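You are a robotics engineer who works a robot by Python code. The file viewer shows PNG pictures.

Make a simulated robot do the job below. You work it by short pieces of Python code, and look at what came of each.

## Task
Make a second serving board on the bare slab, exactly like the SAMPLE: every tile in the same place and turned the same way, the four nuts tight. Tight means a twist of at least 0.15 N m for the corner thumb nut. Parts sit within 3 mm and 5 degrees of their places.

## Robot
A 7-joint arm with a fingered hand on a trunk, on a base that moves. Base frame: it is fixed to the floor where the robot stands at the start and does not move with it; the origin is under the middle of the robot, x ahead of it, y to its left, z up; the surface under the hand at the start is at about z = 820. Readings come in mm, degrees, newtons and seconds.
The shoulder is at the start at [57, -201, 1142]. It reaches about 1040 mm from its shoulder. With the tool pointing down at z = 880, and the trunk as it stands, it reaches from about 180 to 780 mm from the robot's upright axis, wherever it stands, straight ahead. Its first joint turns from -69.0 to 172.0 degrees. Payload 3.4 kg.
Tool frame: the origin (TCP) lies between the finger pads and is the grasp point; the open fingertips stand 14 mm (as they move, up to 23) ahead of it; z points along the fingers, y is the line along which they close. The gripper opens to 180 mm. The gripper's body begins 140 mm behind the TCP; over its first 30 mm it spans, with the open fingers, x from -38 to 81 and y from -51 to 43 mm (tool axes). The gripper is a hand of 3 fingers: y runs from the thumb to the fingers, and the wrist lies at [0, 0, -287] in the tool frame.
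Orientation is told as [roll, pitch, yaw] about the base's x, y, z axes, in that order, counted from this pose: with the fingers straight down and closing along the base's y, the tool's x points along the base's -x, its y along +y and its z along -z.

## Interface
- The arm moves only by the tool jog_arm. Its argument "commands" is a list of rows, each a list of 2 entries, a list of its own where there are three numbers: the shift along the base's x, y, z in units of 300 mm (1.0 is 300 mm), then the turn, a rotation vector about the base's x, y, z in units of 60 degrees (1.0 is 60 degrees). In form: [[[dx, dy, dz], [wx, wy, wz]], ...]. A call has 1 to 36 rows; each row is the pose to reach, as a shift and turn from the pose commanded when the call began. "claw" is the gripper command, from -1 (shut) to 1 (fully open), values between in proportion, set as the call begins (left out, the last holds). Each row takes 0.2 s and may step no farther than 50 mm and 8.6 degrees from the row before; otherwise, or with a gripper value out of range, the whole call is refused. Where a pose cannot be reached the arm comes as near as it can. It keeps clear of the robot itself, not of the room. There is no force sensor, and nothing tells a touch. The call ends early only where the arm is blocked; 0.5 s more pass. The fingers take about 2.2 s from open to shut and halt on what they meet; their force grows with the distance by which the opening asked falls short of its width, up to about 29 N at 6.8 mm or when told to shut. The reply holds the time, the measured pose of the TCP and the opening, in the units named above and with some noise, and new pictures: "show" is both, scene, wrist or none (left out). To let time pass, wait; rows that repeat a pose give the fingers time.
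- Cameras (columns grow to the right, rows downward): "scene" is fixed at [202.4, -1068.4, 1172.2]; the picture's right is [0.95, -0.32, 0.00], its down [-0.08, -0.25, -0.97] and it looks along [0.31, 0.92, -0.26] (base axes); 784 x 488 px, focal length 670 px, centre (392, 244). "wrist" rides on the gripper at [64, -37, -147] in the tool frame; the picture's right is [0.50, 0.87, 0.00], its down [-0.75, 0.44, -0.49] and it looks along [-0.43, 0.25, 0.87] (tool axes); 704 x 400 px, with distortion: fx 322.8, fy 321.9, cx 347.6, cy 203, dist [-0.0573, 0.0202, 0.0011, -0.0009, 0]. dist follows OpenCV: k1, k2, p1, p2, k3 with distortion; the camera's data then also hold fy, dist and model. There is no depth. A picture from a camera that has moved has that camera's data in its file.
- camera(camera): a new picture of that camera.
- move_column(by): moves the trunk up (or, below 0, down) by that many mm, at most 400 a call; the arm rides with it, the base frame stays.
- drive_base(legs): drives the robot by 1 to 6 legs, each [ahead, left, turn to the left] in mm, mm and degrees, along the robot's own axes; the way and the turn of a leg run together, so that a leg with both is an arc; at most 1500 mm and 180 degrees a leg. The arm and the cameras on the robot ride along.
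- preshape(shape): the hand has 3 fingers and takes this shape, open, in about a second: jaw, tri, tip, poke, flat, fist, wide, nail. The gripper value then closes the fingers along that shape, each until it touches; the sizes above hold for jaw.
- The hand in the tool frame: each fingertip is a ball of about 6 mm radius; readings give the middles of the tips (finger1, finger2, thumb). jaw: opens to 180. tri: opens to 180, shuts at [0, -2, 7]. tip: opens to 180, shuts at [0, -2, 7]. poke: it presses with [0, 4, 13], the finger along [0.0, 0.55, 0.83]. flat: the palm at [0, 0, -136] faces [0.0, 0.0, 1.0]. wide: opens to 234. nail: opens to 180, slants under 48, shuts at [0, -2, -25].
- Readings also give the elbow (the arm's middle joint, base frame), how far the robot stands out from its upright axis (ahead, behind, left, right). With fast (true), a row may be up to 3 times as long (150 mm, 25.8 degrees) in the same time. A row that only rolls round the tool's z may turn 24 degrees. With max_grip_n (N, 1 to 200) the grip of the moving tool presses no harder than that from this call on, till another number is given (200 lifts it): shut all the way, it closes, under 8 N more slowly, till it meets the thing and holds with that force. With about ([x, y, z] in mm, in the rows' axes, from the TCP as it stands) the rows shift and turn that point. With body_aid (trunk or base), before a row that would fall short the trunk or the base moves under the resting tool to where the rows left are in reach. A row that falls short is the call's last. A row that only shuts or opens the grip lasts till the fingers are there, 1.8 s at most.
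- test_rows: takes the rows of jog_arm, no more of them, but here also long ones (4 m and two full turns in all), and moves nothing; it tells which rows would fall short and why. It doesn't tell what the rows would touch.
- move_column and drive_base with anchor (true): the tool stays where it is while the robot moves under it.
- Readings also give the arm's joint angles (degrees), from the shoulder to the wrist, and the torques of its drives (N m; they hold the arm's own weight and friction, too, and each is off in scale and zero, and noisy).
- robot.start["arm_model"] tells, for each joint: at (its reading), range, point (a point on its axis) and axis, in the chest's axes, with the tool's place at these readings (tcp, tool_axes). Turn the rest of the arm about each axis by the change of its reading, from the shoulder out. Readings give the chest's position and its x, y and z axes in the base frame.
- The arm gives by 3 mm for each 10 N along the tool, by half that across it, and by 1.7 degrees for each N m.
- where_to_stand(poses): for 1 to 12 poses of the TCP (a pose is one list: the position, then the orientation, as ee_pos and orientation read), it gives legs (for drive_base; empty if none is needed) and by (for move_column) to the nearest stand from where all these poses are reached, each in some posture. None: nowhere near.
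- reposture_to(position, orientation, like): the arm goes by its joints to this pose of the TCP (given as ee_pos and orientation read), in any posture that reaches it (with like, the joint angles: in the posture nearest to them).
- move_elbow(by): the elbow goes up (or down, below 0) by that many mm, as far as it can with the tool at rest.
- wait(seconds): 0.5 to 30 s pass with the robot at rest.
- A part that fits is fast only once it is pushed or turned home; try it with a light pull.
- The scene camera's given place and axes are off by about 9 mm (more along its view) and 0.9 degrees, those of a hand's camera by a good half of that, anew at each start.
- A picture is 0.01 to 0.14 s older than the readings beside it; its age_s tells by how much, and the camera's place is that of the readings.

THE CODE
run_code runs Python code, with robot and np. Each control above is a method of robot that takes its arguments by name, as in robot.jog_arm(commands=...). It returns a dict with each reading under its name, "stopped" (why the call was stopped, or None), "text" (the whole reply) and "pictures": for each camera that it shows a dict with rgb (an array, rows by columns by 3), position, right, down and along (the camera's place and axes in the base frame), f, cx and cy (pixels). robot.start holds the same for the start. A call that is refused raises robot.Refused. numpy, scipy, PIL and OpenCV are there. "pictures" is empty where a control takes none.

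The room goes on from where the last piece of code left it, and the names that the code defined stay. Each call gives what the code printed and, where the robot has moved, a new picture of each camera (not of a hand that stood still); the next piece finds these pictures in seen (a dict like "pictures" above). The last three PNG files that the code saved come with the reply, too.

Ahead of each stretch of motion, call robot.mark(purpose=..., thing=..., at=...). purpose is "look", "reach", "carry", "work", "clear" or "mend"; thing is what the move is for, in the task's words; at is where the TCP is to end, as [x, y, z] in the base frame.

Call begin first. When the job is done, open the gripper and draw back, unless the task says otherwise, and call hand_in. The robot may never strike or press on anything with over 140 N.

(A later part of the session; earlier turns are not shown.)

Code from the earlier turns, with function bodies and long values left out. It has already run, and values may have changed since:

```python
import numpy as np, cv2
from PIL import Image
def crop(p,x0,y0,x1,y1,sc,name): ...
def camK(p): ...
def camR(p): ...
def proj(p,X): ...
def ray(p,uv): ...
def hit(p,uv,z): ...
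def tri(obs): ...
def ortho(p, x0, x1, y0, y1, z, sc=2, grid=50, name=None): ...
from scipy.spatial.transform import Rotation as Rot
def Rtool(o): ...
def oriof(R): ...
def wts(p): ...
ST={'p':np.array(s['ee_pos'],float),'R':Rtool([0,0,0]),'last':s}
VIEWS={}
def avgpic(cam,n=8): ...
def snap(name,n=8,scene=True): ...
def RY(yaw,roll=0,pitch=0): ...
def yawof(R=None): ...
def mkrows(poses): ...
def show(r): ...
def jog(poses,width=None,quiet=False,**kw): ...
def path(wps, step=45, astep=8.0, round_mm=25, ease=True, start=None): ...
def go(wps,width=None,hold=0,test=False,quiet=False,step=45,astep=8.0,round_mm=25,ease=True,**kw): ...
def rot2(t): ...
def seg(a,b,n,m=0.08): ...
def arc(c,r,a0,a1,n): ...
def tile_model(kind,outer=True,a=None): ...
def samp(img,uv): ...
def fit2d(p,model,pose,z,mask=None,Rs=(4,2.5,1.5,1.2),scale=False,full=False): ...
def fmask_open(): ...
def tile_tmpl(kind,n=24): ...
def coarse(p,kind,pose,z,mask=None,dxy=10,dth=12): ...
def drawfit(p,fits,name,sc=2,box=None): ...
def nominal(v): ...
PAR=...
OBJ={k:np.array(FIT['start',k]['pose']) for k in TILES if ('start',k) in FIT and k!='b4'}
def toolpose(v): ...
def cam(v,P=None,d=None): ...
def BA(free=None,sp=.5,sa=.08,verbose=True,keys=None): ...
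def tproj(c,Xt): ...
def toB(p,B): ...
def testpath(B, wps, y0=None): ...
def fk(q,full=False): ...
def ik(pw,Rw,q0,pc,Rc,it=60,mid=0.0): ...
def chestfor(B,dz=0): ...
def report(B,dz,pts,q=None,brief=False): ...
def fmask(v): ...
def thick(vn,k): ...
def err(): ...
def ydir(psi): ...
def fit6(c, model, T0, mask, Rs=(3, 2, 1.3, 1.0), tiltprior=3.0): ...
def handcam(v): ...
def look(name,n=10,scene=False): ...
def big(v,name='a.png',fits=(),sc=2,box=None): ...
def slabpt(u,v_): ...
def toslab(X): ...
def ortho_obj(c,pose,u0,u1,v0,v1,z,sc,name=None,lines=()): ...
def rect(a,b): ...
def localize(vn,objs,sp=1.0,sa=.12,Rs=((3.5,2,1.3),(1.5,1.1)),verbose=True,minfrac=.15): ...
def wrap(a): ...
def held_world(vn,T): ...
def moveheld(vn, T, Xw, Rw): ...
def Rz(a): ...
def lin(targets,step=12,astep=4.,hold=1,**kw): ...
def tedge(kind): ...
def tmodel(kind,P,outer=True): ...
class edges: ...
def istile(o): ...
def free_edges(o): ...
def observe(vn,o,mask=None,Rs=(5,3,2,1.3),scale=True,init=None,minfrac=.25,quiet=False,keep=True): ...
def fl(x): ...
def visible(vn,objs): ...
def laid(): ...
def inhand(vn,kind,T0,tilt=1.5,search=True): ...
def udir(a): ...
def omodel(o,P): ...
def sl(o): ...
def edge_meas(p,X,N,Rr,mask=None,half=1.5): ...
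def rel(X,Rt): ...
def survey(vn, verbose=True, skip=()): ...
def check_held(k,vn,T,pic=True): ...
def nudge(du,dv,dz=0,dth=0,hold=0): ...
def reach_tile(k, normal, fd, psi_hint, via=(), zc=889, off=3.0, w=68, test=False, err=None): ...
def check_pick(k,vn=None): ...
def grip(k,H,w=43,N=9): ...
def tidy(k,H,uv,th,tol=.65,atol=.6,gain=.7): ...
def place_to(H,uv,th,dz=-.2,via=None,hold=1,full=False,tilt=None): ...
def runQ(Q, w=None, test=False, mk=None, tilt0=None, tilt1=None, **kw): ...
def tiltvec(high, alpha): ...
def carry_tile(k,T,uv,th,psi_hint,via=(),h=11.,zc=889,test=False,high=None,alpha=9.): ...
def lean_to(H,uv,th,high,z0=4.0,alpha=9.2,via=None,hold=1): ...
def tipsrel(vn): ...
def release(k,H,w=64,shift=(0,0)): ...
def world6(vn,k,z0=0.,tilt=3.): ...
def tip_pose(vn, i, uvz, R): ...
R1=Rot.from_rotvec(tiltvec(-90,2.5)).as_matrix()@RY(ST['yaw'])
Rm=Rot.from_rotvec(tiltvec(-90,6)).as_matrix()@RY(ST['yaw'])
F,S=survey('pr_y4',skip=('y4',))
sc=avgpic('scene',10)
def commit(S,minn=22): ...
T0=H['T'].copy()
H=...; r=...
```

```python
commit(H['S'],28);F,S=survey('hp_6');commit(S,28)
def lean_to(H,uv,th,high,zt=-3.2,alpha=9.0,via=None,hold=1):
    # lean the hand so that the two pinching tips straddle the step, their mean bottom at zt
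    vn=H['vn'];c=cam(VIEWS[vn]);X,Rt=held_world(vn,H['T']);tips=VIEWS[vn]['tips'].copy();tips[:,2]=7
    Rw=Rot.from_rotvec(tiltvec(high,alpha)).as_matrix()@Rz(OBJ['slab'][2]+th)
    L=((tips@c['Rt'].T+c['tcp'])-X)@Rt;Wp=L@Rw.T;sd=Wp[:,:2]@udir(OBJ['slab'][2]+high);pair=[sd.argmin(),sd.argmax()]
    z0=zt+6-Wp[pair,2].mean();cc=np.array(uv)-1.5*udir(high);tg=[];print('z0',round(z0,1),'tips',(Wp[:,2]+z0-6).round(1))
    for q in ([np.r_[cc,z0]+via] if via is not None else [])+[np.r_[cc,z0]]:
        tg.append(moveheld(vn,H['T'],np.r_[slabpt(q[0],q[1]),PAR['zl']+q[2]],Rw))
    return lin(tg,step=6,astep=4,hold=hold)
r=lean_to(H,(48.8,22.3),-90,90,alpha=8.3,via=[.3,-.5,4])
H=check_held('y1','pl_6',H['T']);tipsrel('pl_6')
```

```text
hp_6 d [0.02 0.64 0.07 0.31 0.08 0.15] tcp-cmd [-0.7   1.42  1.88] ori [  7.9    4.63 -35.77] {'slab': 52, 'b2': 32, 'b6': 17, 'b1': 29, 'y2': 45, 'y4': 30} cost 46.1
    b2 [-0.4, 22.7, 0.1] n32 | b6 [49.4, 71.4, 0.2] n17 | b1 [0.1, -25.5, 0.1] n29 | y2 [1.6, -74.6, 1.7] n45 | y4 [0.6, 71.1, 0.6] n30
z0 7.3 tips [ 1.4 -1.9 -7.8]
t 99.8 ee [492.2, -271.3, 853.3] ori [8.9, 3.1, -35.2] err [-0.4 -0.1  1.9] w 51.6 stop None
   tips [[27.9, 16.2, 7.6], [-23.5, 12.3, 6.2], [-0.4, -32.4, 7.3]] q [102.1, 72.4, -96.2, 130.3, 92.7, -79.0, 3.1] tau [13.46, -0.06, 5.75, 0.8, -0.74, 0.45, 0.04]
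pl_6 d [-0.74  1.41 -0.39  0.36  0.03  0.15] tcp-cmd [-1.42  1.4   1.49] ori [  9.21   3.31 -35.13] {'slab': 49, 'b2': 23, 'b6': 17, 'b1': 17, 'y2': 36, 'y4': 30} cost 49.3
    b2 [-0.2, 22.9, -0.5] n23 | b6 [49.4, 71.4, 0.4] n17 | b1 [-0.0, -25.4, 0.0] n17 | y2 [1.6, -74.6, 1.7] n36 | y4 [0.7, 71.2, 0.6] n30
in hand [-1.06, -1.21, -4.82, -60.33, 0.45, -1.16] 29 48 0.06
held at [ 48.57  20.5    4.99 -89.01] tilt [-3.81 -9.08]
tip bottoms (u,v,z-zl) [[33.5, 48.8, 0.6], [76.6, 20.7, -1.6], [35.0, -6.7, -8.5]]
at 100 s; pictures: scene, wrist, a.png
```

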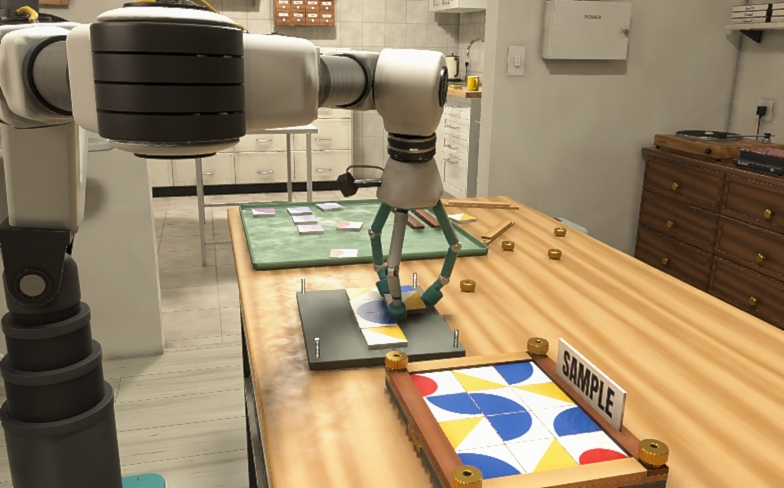

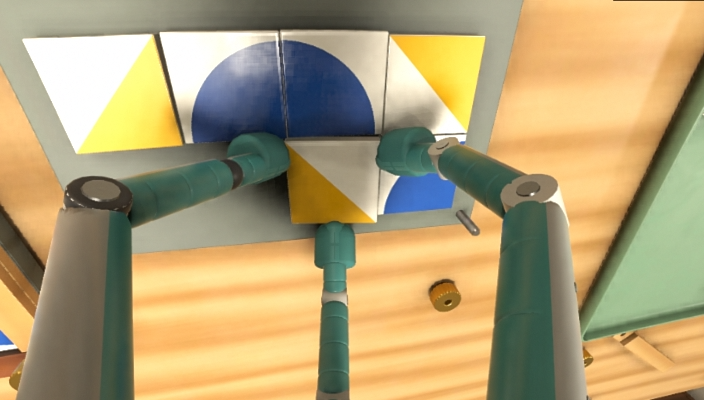

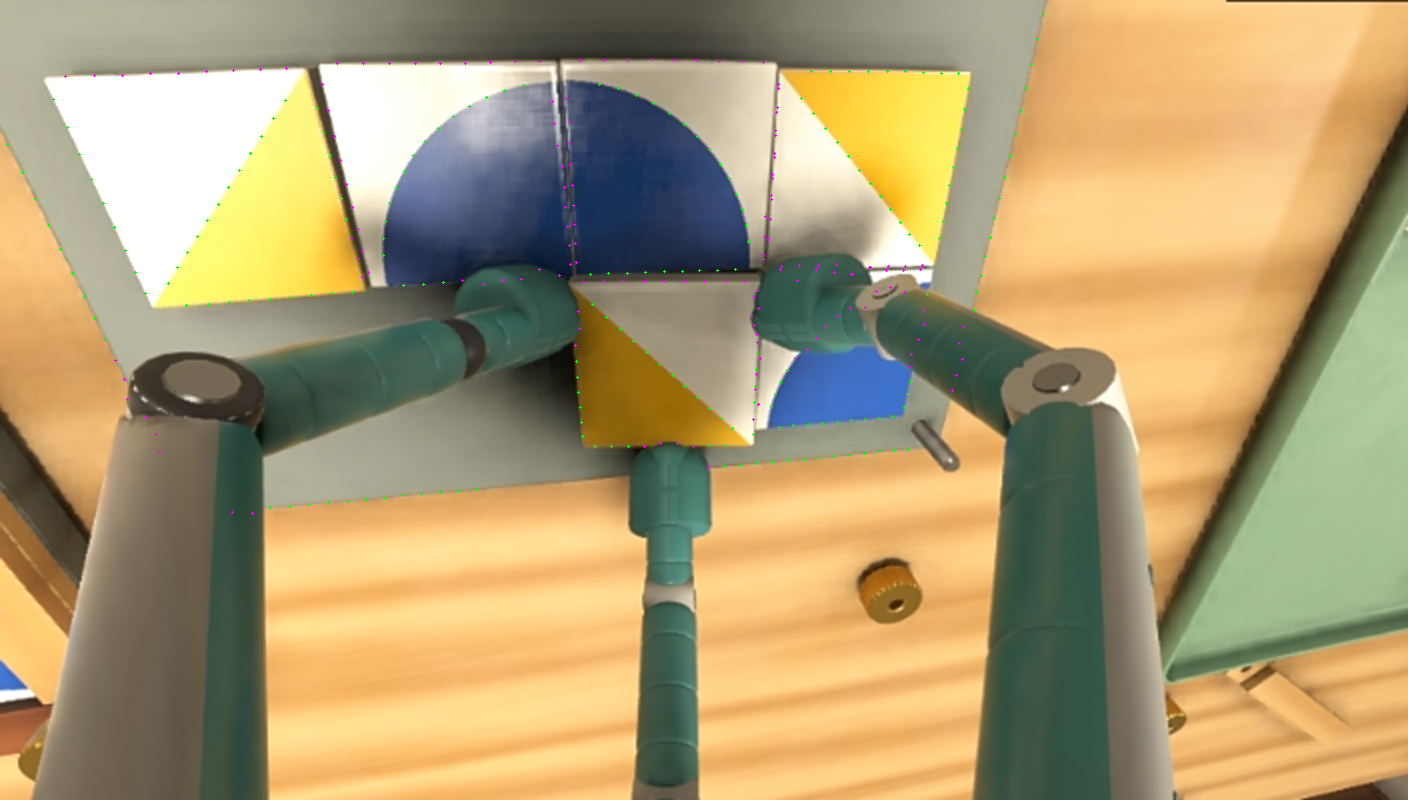

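```python
r=nudge(.5,0,.5,-1.0)
S=release('y1',H,shift=(.5,1.5));f=world6('rl_y1','y1');tipsrel('rl_y1')
sc=avgpic('scene',8);crop(sc,300,265,470,360,8,'a.png')
```

```text
t 100.4 ee [492.7, -271.4, 853.2] ori [8.9, 3.1, -36.3] err [-0.4 -0.2  1.3] w 51.6 stop None
   tips [[27.9, 16.2, 7.6], [-23.5, 12.3, 6.2], [-0.4, -32.4, 7.3]] q [102.0, 72.3, -96.2, 130.3, 92.6, -79.0, 4.1] tau [13.32, -0.47, 7.01, 1.57, -0.52, 0.51, 0.01]
t 101.9 ee [492.5, -270.3, 854.6] ori [9.0, 3.1, -36.2] err [-0.6  0.9  2.7] w 65.6 stop None
   tips [[33.0, 19.3, 6.3], [-33.4, 19.3, 7.2], [0.3, -39.0, 6.7]] q [102.1, 72.2, -96.1, 130.2, 92.7, -79.2, 4.2] tau [12.08, -0.24, 4.49, 0.2, -0.28, -0.45, -0.03]
rl_y1 d [-0.33  1.21 -0.55  0.25  0.11  0.06] tcp-cmd [-1.05  2.28  2.28] ori [  9.11   3.29 -36.15] {'slab': 50, 'b2': 22, 'b6': 18, 'b1': 16, 'y2': 36, 'y4': 30} cost 37.0
    b2 [-0.3, 22.9, -0.2] n22 | b6 [49.4, 71.5, 0.5] n18 | b1 [0.0, -25.4, -0.1] n16 | y2 [1.6, -74.6, 1.6] n36 | y4 [0.6, 71.1, 0.6] n30 | y1 [48.3, 23.0, 0.8] n30
y1 [48.38 23.05] z -0.13 yaw 0.84 tilt [ 0.1 -0. ] 30 0.02
tip bottoms (u,v,z-zl) [[31.8, 54.9, 3.9], [89.5, 22.4, -0.8], [31.3, -10.9, -7.6]]
at 102 s; pictures: scene, wrist, b.png, a.png
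```

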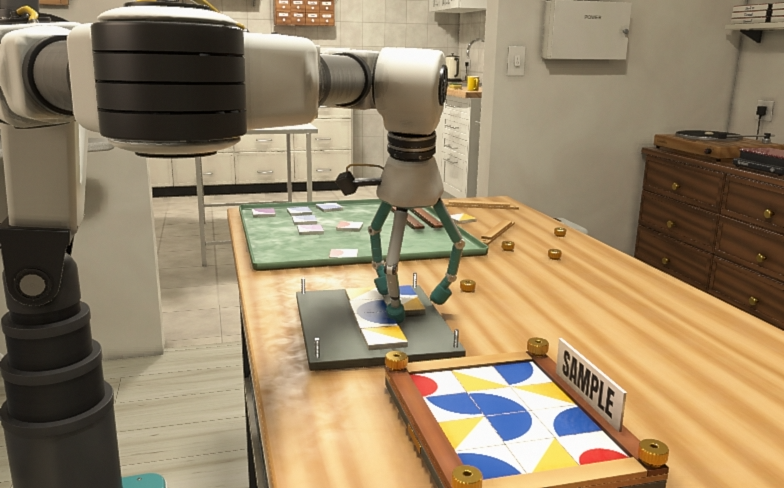

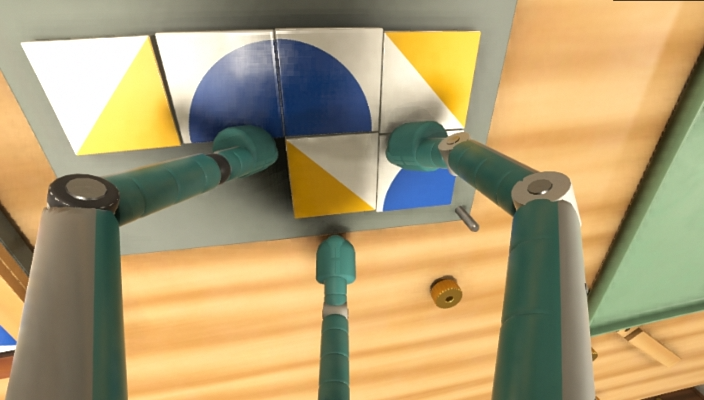

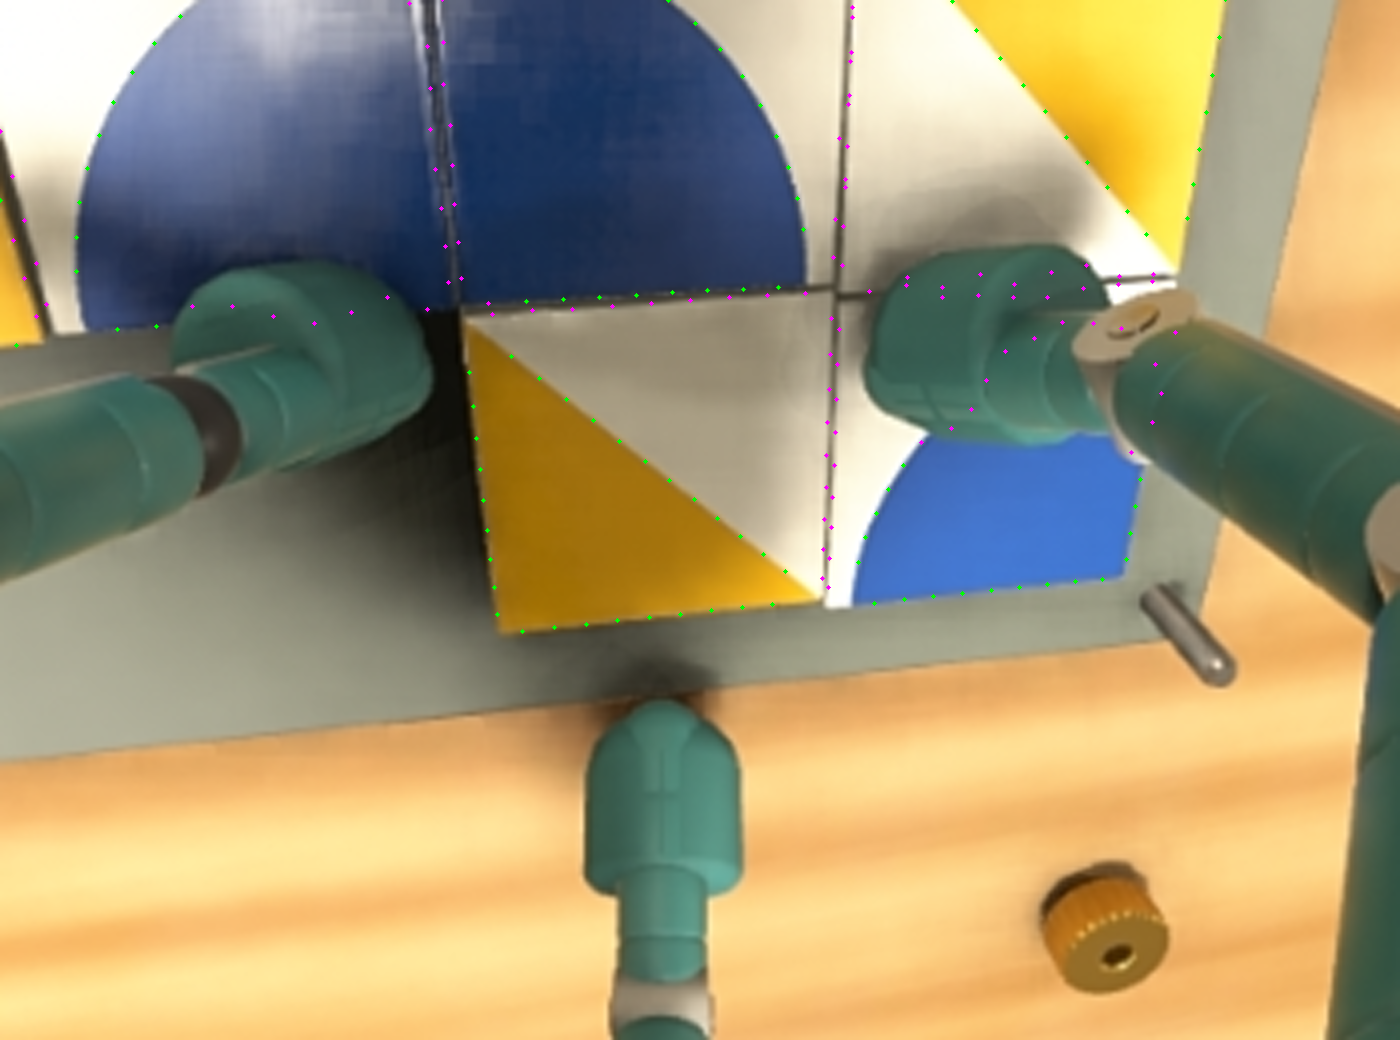

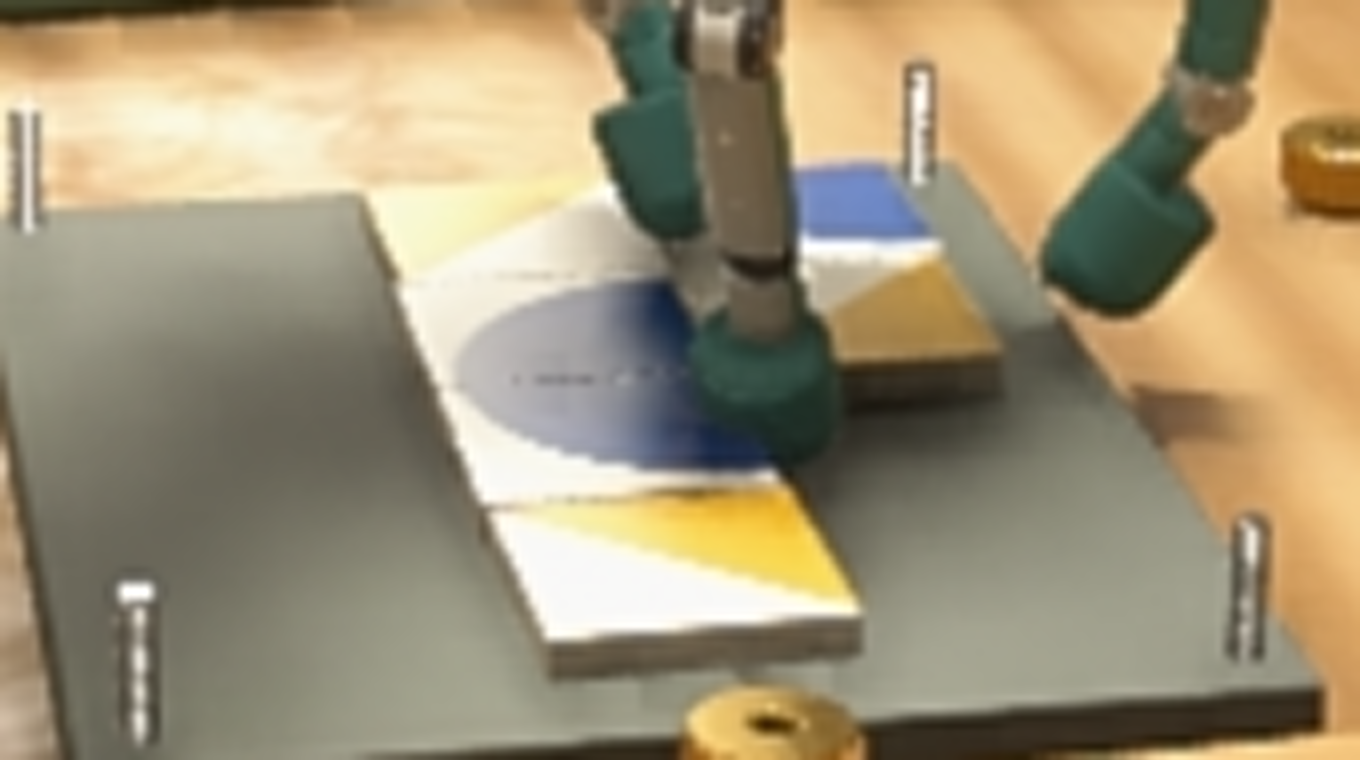

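```python
commit(S,28)
C={k:cam(VIEWS[k]) for k in VIEWS}
X,e=tri([(C['start'],(168.3,75.3)),(C['slab0'],(356.0,256.8)),(C['hp_1'],(52,153.7)),(C['hp_2'],(227,303.3)),(C['hp_6'],(449.5,295.3))]);print('n1',X,e)
X,e=tri([(C['hp_3'],(627.3,48.2)),(C['hp_4'],(510.5,109.7)),(C['slab0'],(113.5,22.3)),(C['sample0'],(435,102.7))]);print('sample nut',X,e)
_=ortho(C['start'],640,1000,-130,430,833,2.4,50,'a.png')
ims=[cv2.resize(VIEWS[vn]['rgb'][y:y+70,x:x+70],None,fx=7,fy=7,interpolation=cv2.INTER_CUBIC) for vn,x,y in (('hp_1',25,115),('pk_b1',0,112),('hp_3',585,12))]
Image.fromarray(np.hstack(ims)).save('b.png')
sc=VIEWS['start']['scene'];crop(sc,430,190,580,300,9,'c.png')
```

```text
n1 [ 620.4341025  -188.77537391  835.23077762] [array([-0.1, -0.1]), array([0.3, 0.1]), array([-0.2,  0.1]), array([-0.2,  0.1]), array([-0.4, -0.3])]
sample nut [ 415.41581902 -455.74953454  861.61838549] [array([-1.3,  0.2]), array([-0.1, -0.1]), array([-0.8, -0.3]), array([ 0.2, -0.1])]
at 102 s; pictures: a.png, b.png, c.png
```

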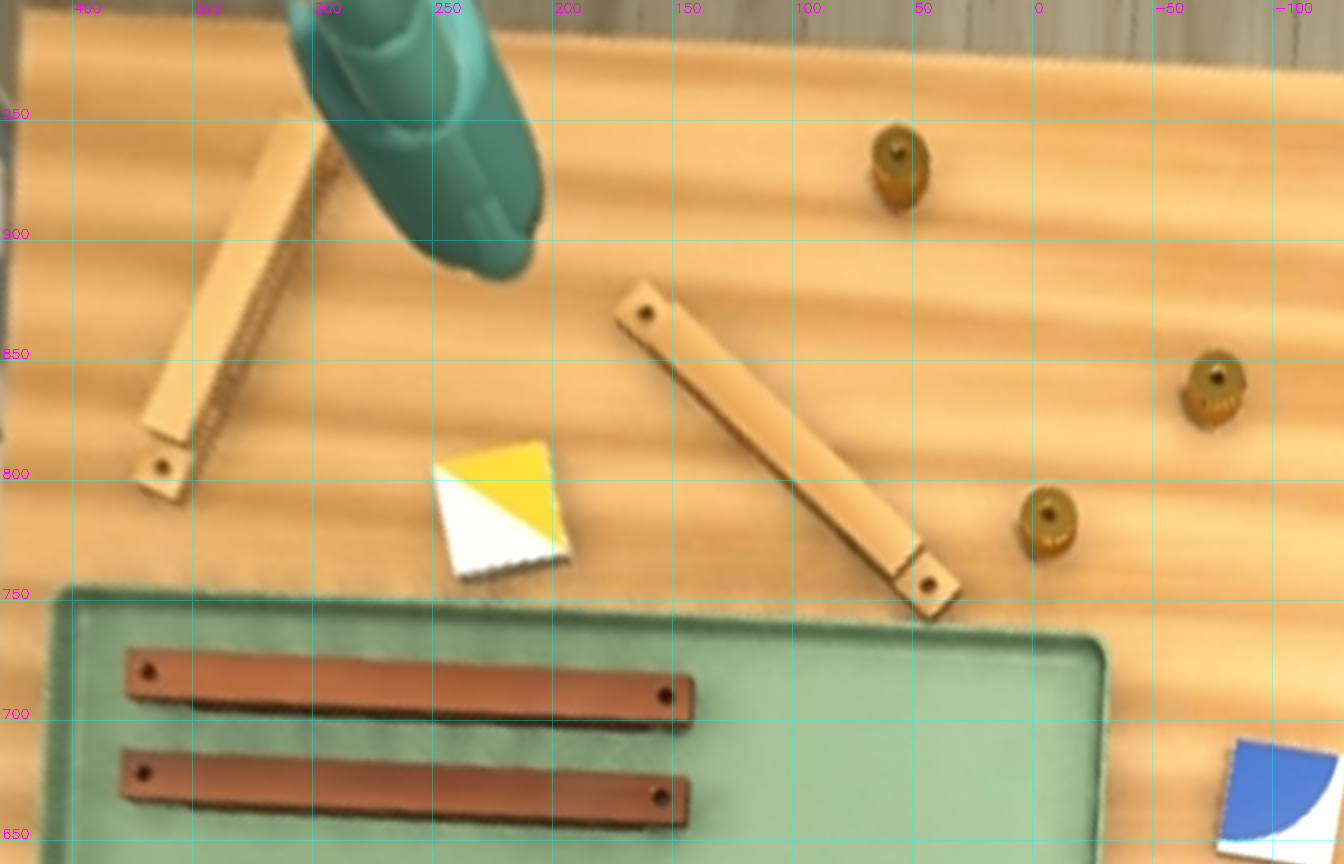

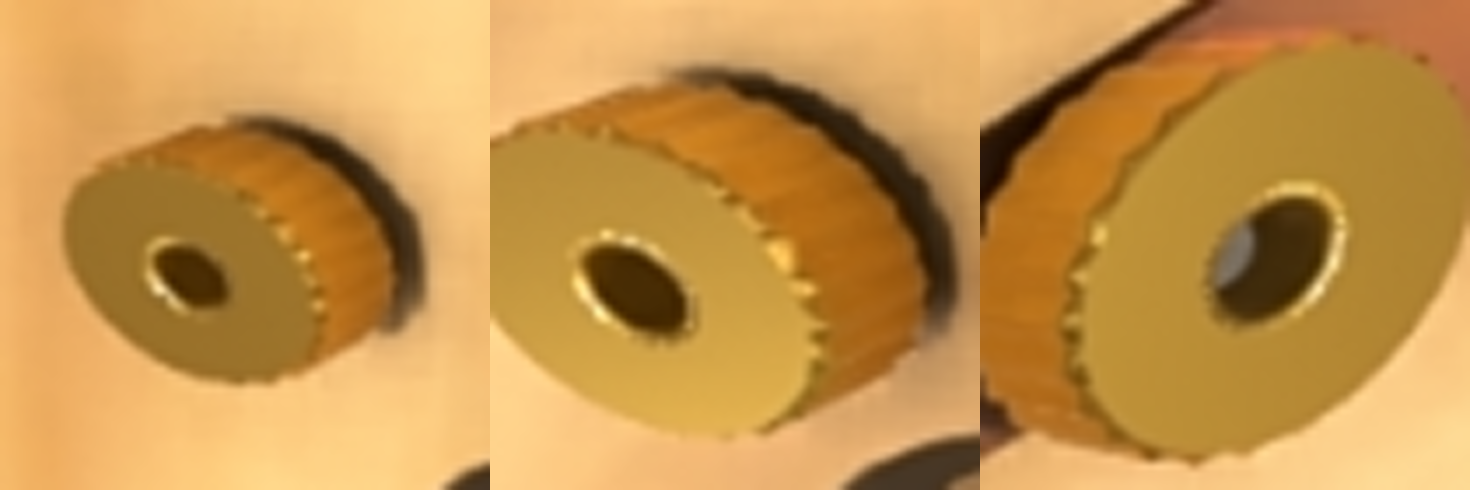

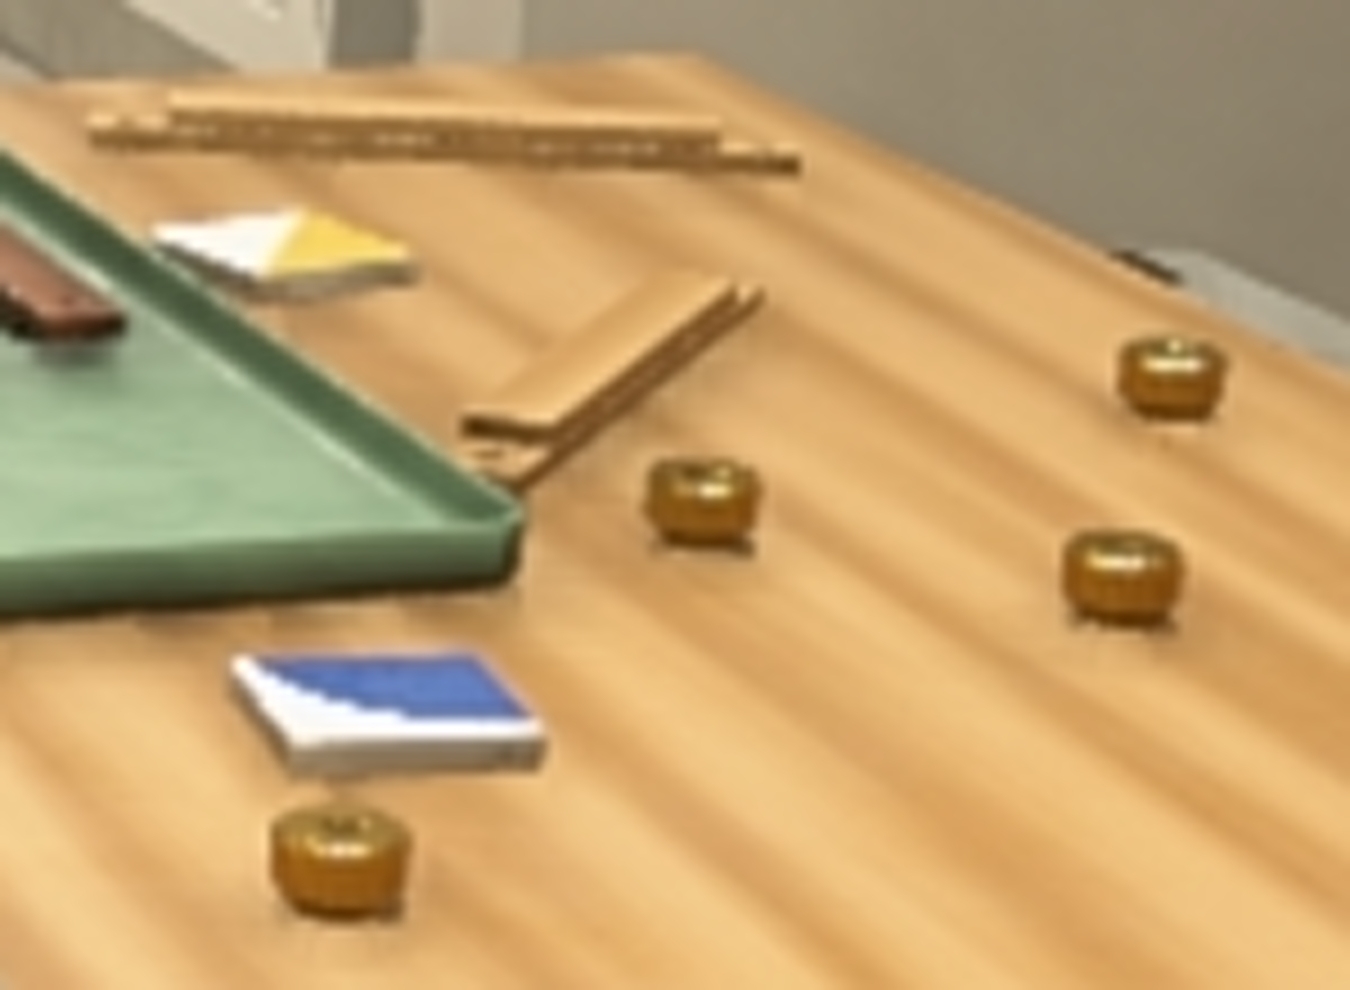

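```python
ims=[ortho(C[vn],-450,450,-450,650,40,.62,100) for vn in ('pk_b6','pk_y4','pk_y2','hp_5')]
Image.fromarray(np.vstack([np.hstack(ims[:2]),np.hstack(ims[2:])])).save('a.png')
sc=avgpic('scene',8);crop(sc,0,200,300,488,4,'b.png')
```

```text
at 102 s; pictures: a.png, b.png
```

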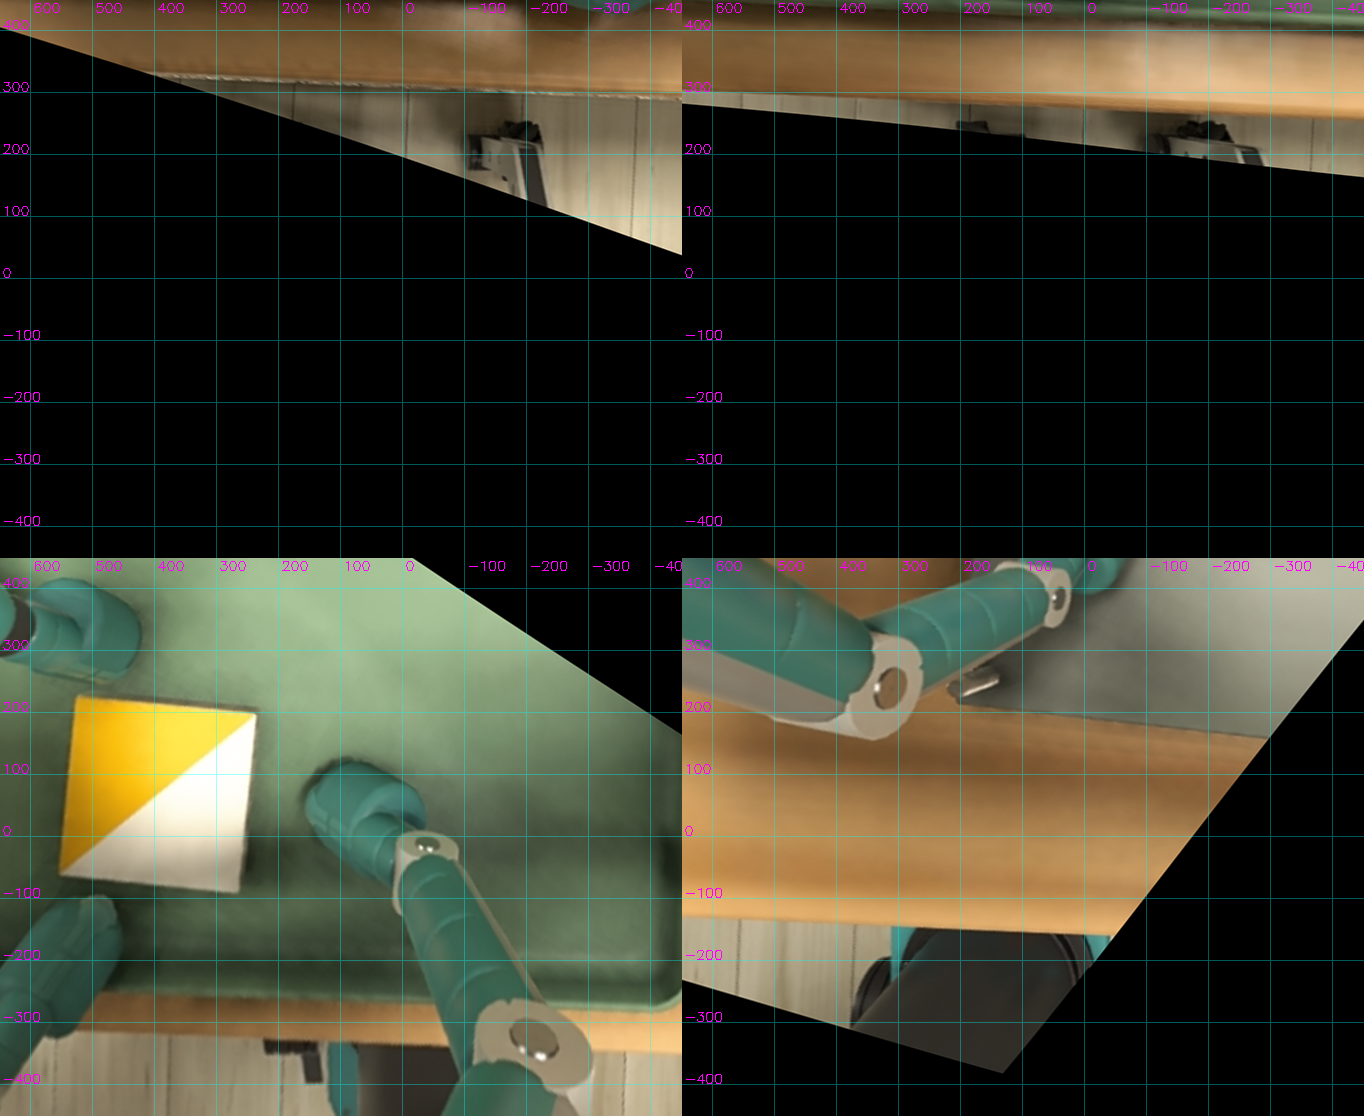

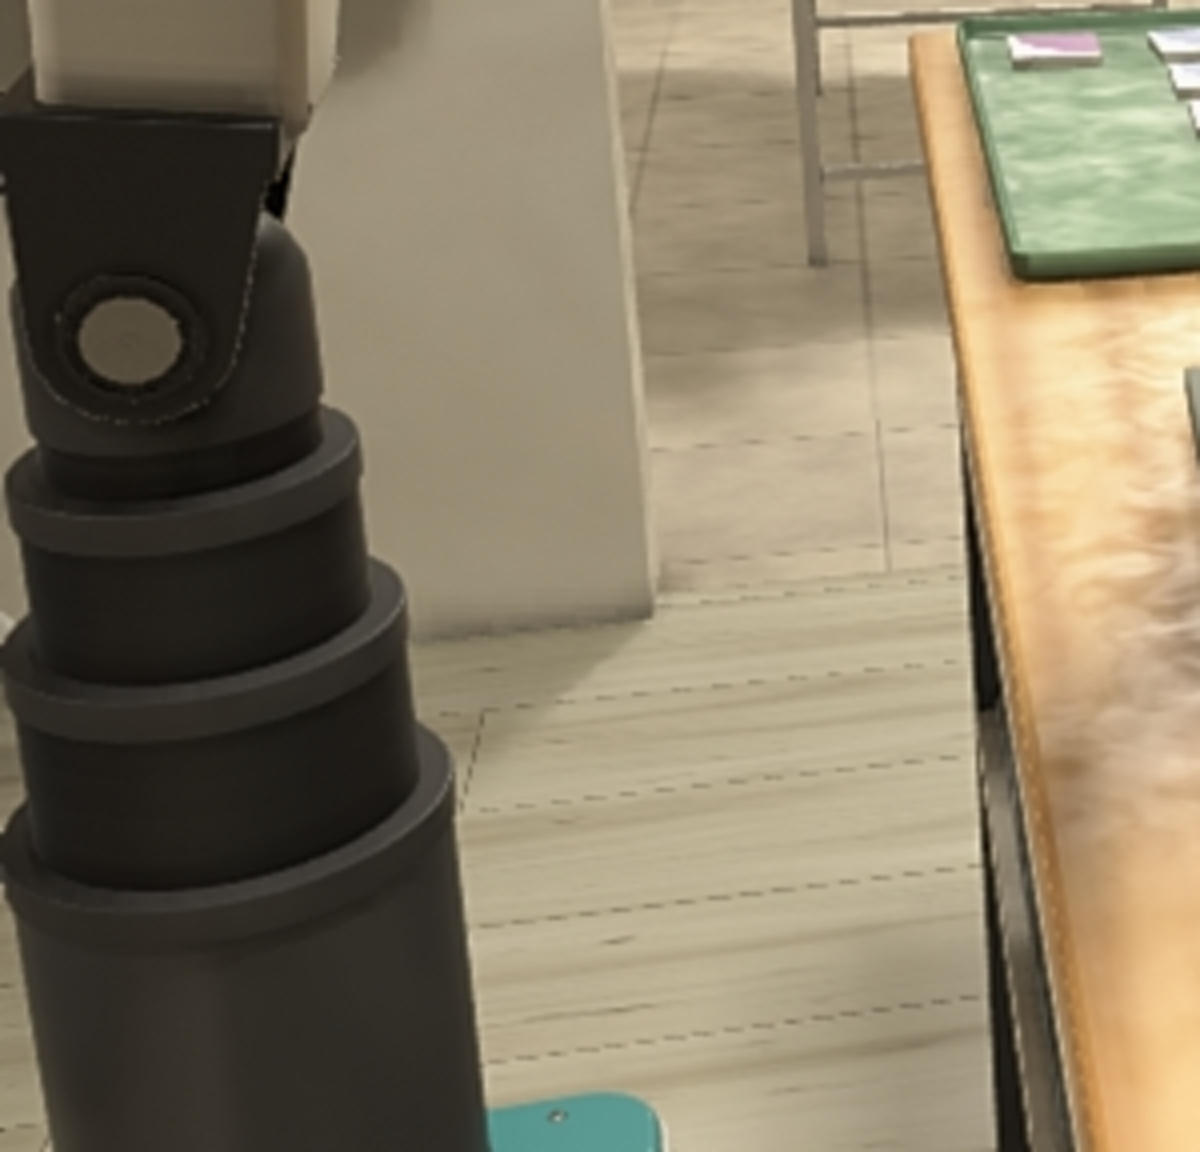

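```python
def P3(u,v_,z): return tuple(np.round(slabpt(u,v_)))+(z,0)
need=[P3(0,0,890),P3(48,-25,850),P3(48,-74,850),P3(-48,72,850),P3(-48,-74,850),P3(-83,107,865),P3(-83,-107,865),P3(83,-107,865),P3(83,107,865),P3(-95,72,850),(500,-80,890,0),(476,17,838,0),(536,204,838,0),(458,279,838,0),(462,358,838,0),(535,380,838,0),(672,260,840,0),(793,222,834,0),(818,103,835,0),(784,-6,838,0),(841,-76,838,0)]
need=[tuple(int(a) for a in w) for w in need]
for B in [(0,290,10),(0,300,15),(-15,290,20),(10,310,15),(30,320,5),(-30,270,25)]:
    report(B,0,need,brief=True)
```

```text
stand (0, 290, 10) 0 shoulder [  91.  103. 1142.]
  (439, -284):j6/20 (484, -314):j6/26 (478, -363):j6/26 (400, -207):j4/14 (383, -352):j6/26 (369, -168):j4/5 (345, -381):j6/24 (509, -400):j6/23 (534, -187):j6/23 (353, -202):j4/8 (500, -80):j4/16 (476, 17):j4/6 (536, 204):j4/18 (458, 279):j4/9 (462, 358):j4/17 (535, 380):j6/22 (672, 260):j6/23 (793, 222):j6/24 (818, 103):j6/25 (784, -6):j6/24 (841, -76):E16
stand (0, 300, 15) 0 shoulder [ 107.  121. 1142.]
  (439, -284):j6/19 (484, -314):j6/25 (478, -363):j6/25 (400, -207):j4/15 (383, -352):j2/25 (369, -168):j4/6 (345, -381):j2/21 (509, -400):j6/23 (534, -187):j6/23 (353, -202):j4/8 (500, -80):j4/15 (476, 17):j4/4 (536, 204):j4/14 (458, 279):j4/5 (462, 358):j4/12 (535, 380):j6/23 (672, 260):j6/24 (793, 222):j6/25 (818, 103):j6/25 (784, -6):j6/25 (841, -76):E5
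stand (-15, 290, 20) 0 shoulder [ 107.  121. 1142.]
  (439, -284):j6/19 (484, -314):j6/25 (478, -363):j6/25 (400, -207):j4/15 (383, -352):j2/20 (369, -168):j4/6 (345, -381):j2/16 (509, -400):j6/23 (534, -187):j6/23 (353, -202):j4/8 (500, -80):j4/15 (476, 17):j4/4 (536, 204):j4/14 (458, 279):j4/5 (462, 358):j4/12 (535, 380):j6/24 (672, 260):j6/25 (793, 222):j6/25 (818, 103):j6/26 (784, -6):j6/25 (841, -76):E5
stand (10, 310, 15) 0 shoulder [ 117.  131. 1142.]
  (439, -284):j6/19 (484, -314):j6/25 (478, -363):j6/25 (400, -207):j4/15 (383, -352):j2/24 (369, -168):j4/6 (345, -381):j2/20 (509, -400):j6/23 (534, -187):j6/23 (353, -202):j4/9 (500, -80):j4/14 (476, 17):j4/3 (536, 204):j4/12 (458, 279):j4/2 (462, 358):j4/10 (535, 380):j6/23 (672, 260):j6/24 (793, 222):j6/25 (818, 103):j6/25 (784, -6):j6/25 (841, -76):j4/24
stand (30, 320, 5) 0 shoulder [ 104.  125. 1142.]
  (439, -284):j6/20 (484, -314):j6/26 (478, -363):j6/26 (400, -207):j4/15 (383, -352):j6/26 (369, -168):j4/6 (345, -381):j6/24 (509, -400):j6/23 (534, -187):j6/23 (353, -202):j4/9 (500, -80):j4/16 (476, 17):j4/5 (536, 204):j4/14 (458, 279):j4/5 (462, 358):j4/12 (535, 380):j6/21 (672, 260):j6/22 (793, 222):j6/24 (818, 103):j6/24 (784, -6):j6/24 (841, -76):E11
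stand (-30, 270, 25) 0 shoulder [ 106.  112. 1142.]
  (439, -284):j6/19 (484, -314):j6/25 (478, -363):j6/25 (400, -207):j4/13 (383, -352):j2/15 (369, -168):j4/4 (345, -381):j2/10 (509, -400):j6/22 (534, -187):j6/22 (353, -202):j4/7 (500, -80):j4/15 (476, 17):j4/4 (536, 204):j4/14 (458, 279):j4/5 (462, 358):j4/13 (535, 380):j6/25 (672, 260):j6/25 (793, 222):j6/26 (818, 103):j6/26 (784, -6):j6/26 (841, -76):E3
at 102 s; pictures: none, as the robot has not moved
```

```python
p=ST['p'];y=ST['yaw']
Q=np.array([np.r_[p+[0,0,dz],y] for dz in (5,12,22,34,46,54,58)])
r=runQ(Q,68,mk=('clear','yellow tile',p+[0,0,58]))
before=ST['last'];pb=ST['p'].copy()
robot.mark(purpose='reach',thing='blue tile',at=[530,132,912])
r=robot.drive_base(legs=[[24,294,12]]);print(r['text'])
```

```text
t 103.8 ee [491.9, -269.4, 910.9] ori [0.3, 0.1, -36.4] err [-1.2  1.8  1. ] w 68.2 stop None
   tips [[35.4, 20.2, 7.2], [-34.8, 20.4, 6.8], [0.4, -41.0, 6.9]] q [111.4, 65.5, -96.0, 128.9, 98.8, -91.7, 9.7] tau [15.63, -2.06, 6.57, -0.85, -0.49, 0.13, 0.11]
t: 106.3
ee_pos: [530.2, 125.8, 912.7]
orientation: [0.1, 0.1, -24.2]
width: 68.2
shape: jaw
fingertips: [[35.4, 20.2, 7.2], [-34.8, 20.4, 6.8], [0.4, -41.0, 6.9]]
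joint angles: [111.5, 65.4, -96.0, 128.9, 98.9, -91.9, 9.7]
joint torques: [15.63, -1.89, 6.04, 0.02, -0.65, 0.15, 0.06]
elbow: [341.3, -186.1, 1186.5]
trunk travel left (down, up): [-250.0, 292.0]
robot x, y, heading: [-7.0, 285.6, 12.4]
stands out: [572.0, 278.0, 256.0, 614.0]
chest position: [34.3, 289.0, 1142.6]
chest axes: [[0.9693, 0.2109, -0.1267], [-0.212, 0.9773, 0.0048], [0.1248, 0.0222, 0.9919]]
at 106 s; pictures: scene, wrist
```

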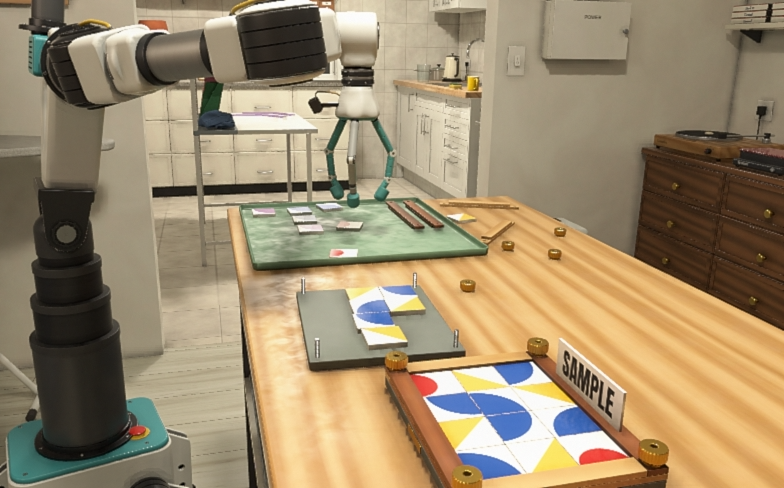

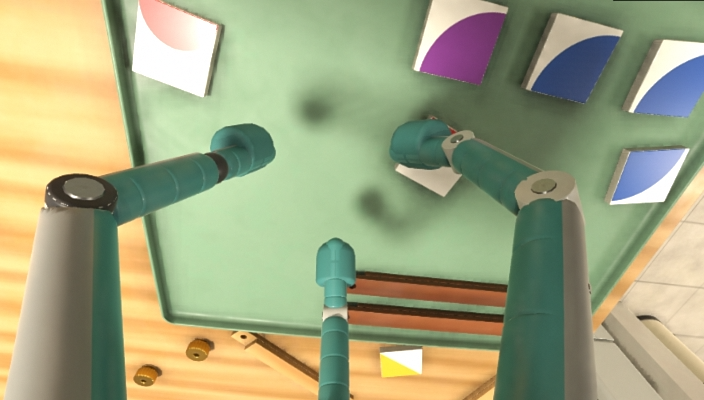

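```python
ST['last']=r;ST['p']=np.array(r['ee_pos'])-[-1,1.8,1.];ST['yaw']=-24.15;ST['R']=RY(ST['yaw'])
v=look('B0',12);F=localize('B0',['r1','p1','b3','b4','b5','y3'],sp=4,sa=.3,Rs=((6,4,2,1.3),(3,2,1.3),(1.5,1.1)),minfrac=.3)
for k in ['r1','p1','b3','b4','b5','y3']: print(OBJ[k].round(1),end=' ');observe('B0',k,Rs=(3,2,1.2),scale=False,keep=False)
print(robot.test_rows(commands=[[[0,0,0],[0,0,0]]])['text']);print(robot.test_rows(commands=[[[.5,0,0],[0,0,0]]])['text'])
```

```text
B0 d [ 0.16  0.77 -0.98  0.07  0.06 -0.02] tcp-cmd [-0.98  2.67 -0.15] ori [  0.14   0.18 -24.17] {'r1': 31, 'p1': 34, 'b3': 41, 'b4': 28, 'b5': 50, 'y3': 39} cost 36.6
[476.   17.4 163.2] B0 r1 [476.09  17.48 163.18] sc 1.0 31 50 0.23
[453.6 199.6  -5.6] B0 p1 [453.64 199.66  -5.64] sc 1.0 34 50 0.08
[457.3 279.6  -5.4] B0 b3 [457.26 279.61  -5.52] sc 1.0 41 50 0.04
[461.  359.8   1.3] B0 b4 [461.03 359.73   1.08] sc 1.0 28 50 0.08
[534.  381.3 189.2] B0 b5 [533.93 381.27 188.98] sc 1.0 50 50 0.21
[792.1 224.6 -78.4] B0 y3 [792.12 224.41 -78.13] sc 1.0 39 48 0.18
every row is in reach
fingertips at the last pose, as now bent (base frame): [[506.0, 159.0, 905.0], [570.0, 130.0, 905.0], [513.0, 89.0, 905.0]]
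every row is in reach
fingertips at the last pose, as now bent (base frame): [[656.0, 159.0, 905.0], [720.0, 130.0, 905.0], [663.0, 89.0, 905.0]]
at 106 s; pictures: scene, wrist
```

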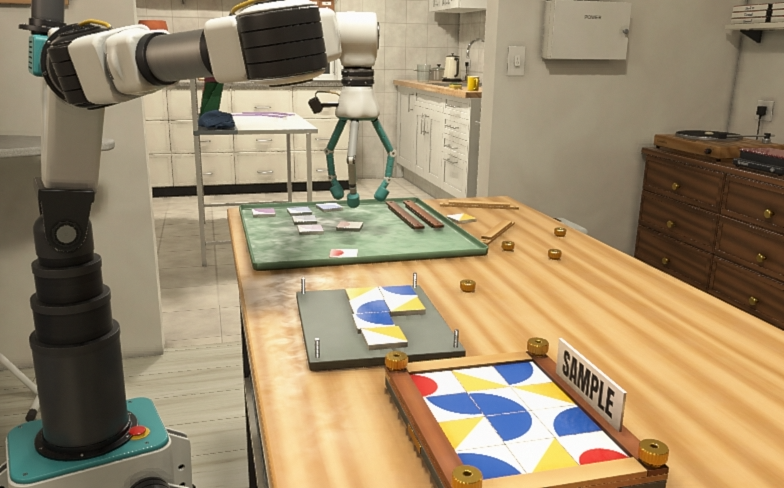

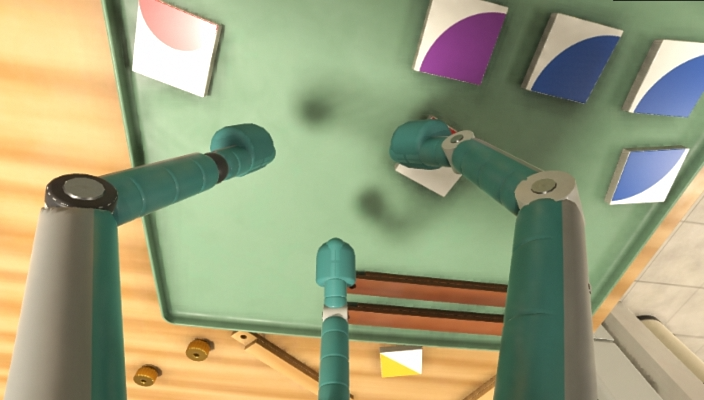

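```python
ST['p'][2]=909.9
ims=[ortho(cam(VIEWS[vn]),420,610,310,440,z,4.5,10) for vn,z in (('B0',826),('pk_y4',826))]
Image.fromarray(np.hstack(ims)).save('a.png')
ims=[ortho(cam(VIEWS[vn]),420,560,-50,70,z,4.5,10) for vn,z in (('B0',826),('pk_b6b',826))]
Image.fromarray(np.hstack(ims)).save('b.png')
```

```text
at 106 s; pictures: a.png, b.png
```

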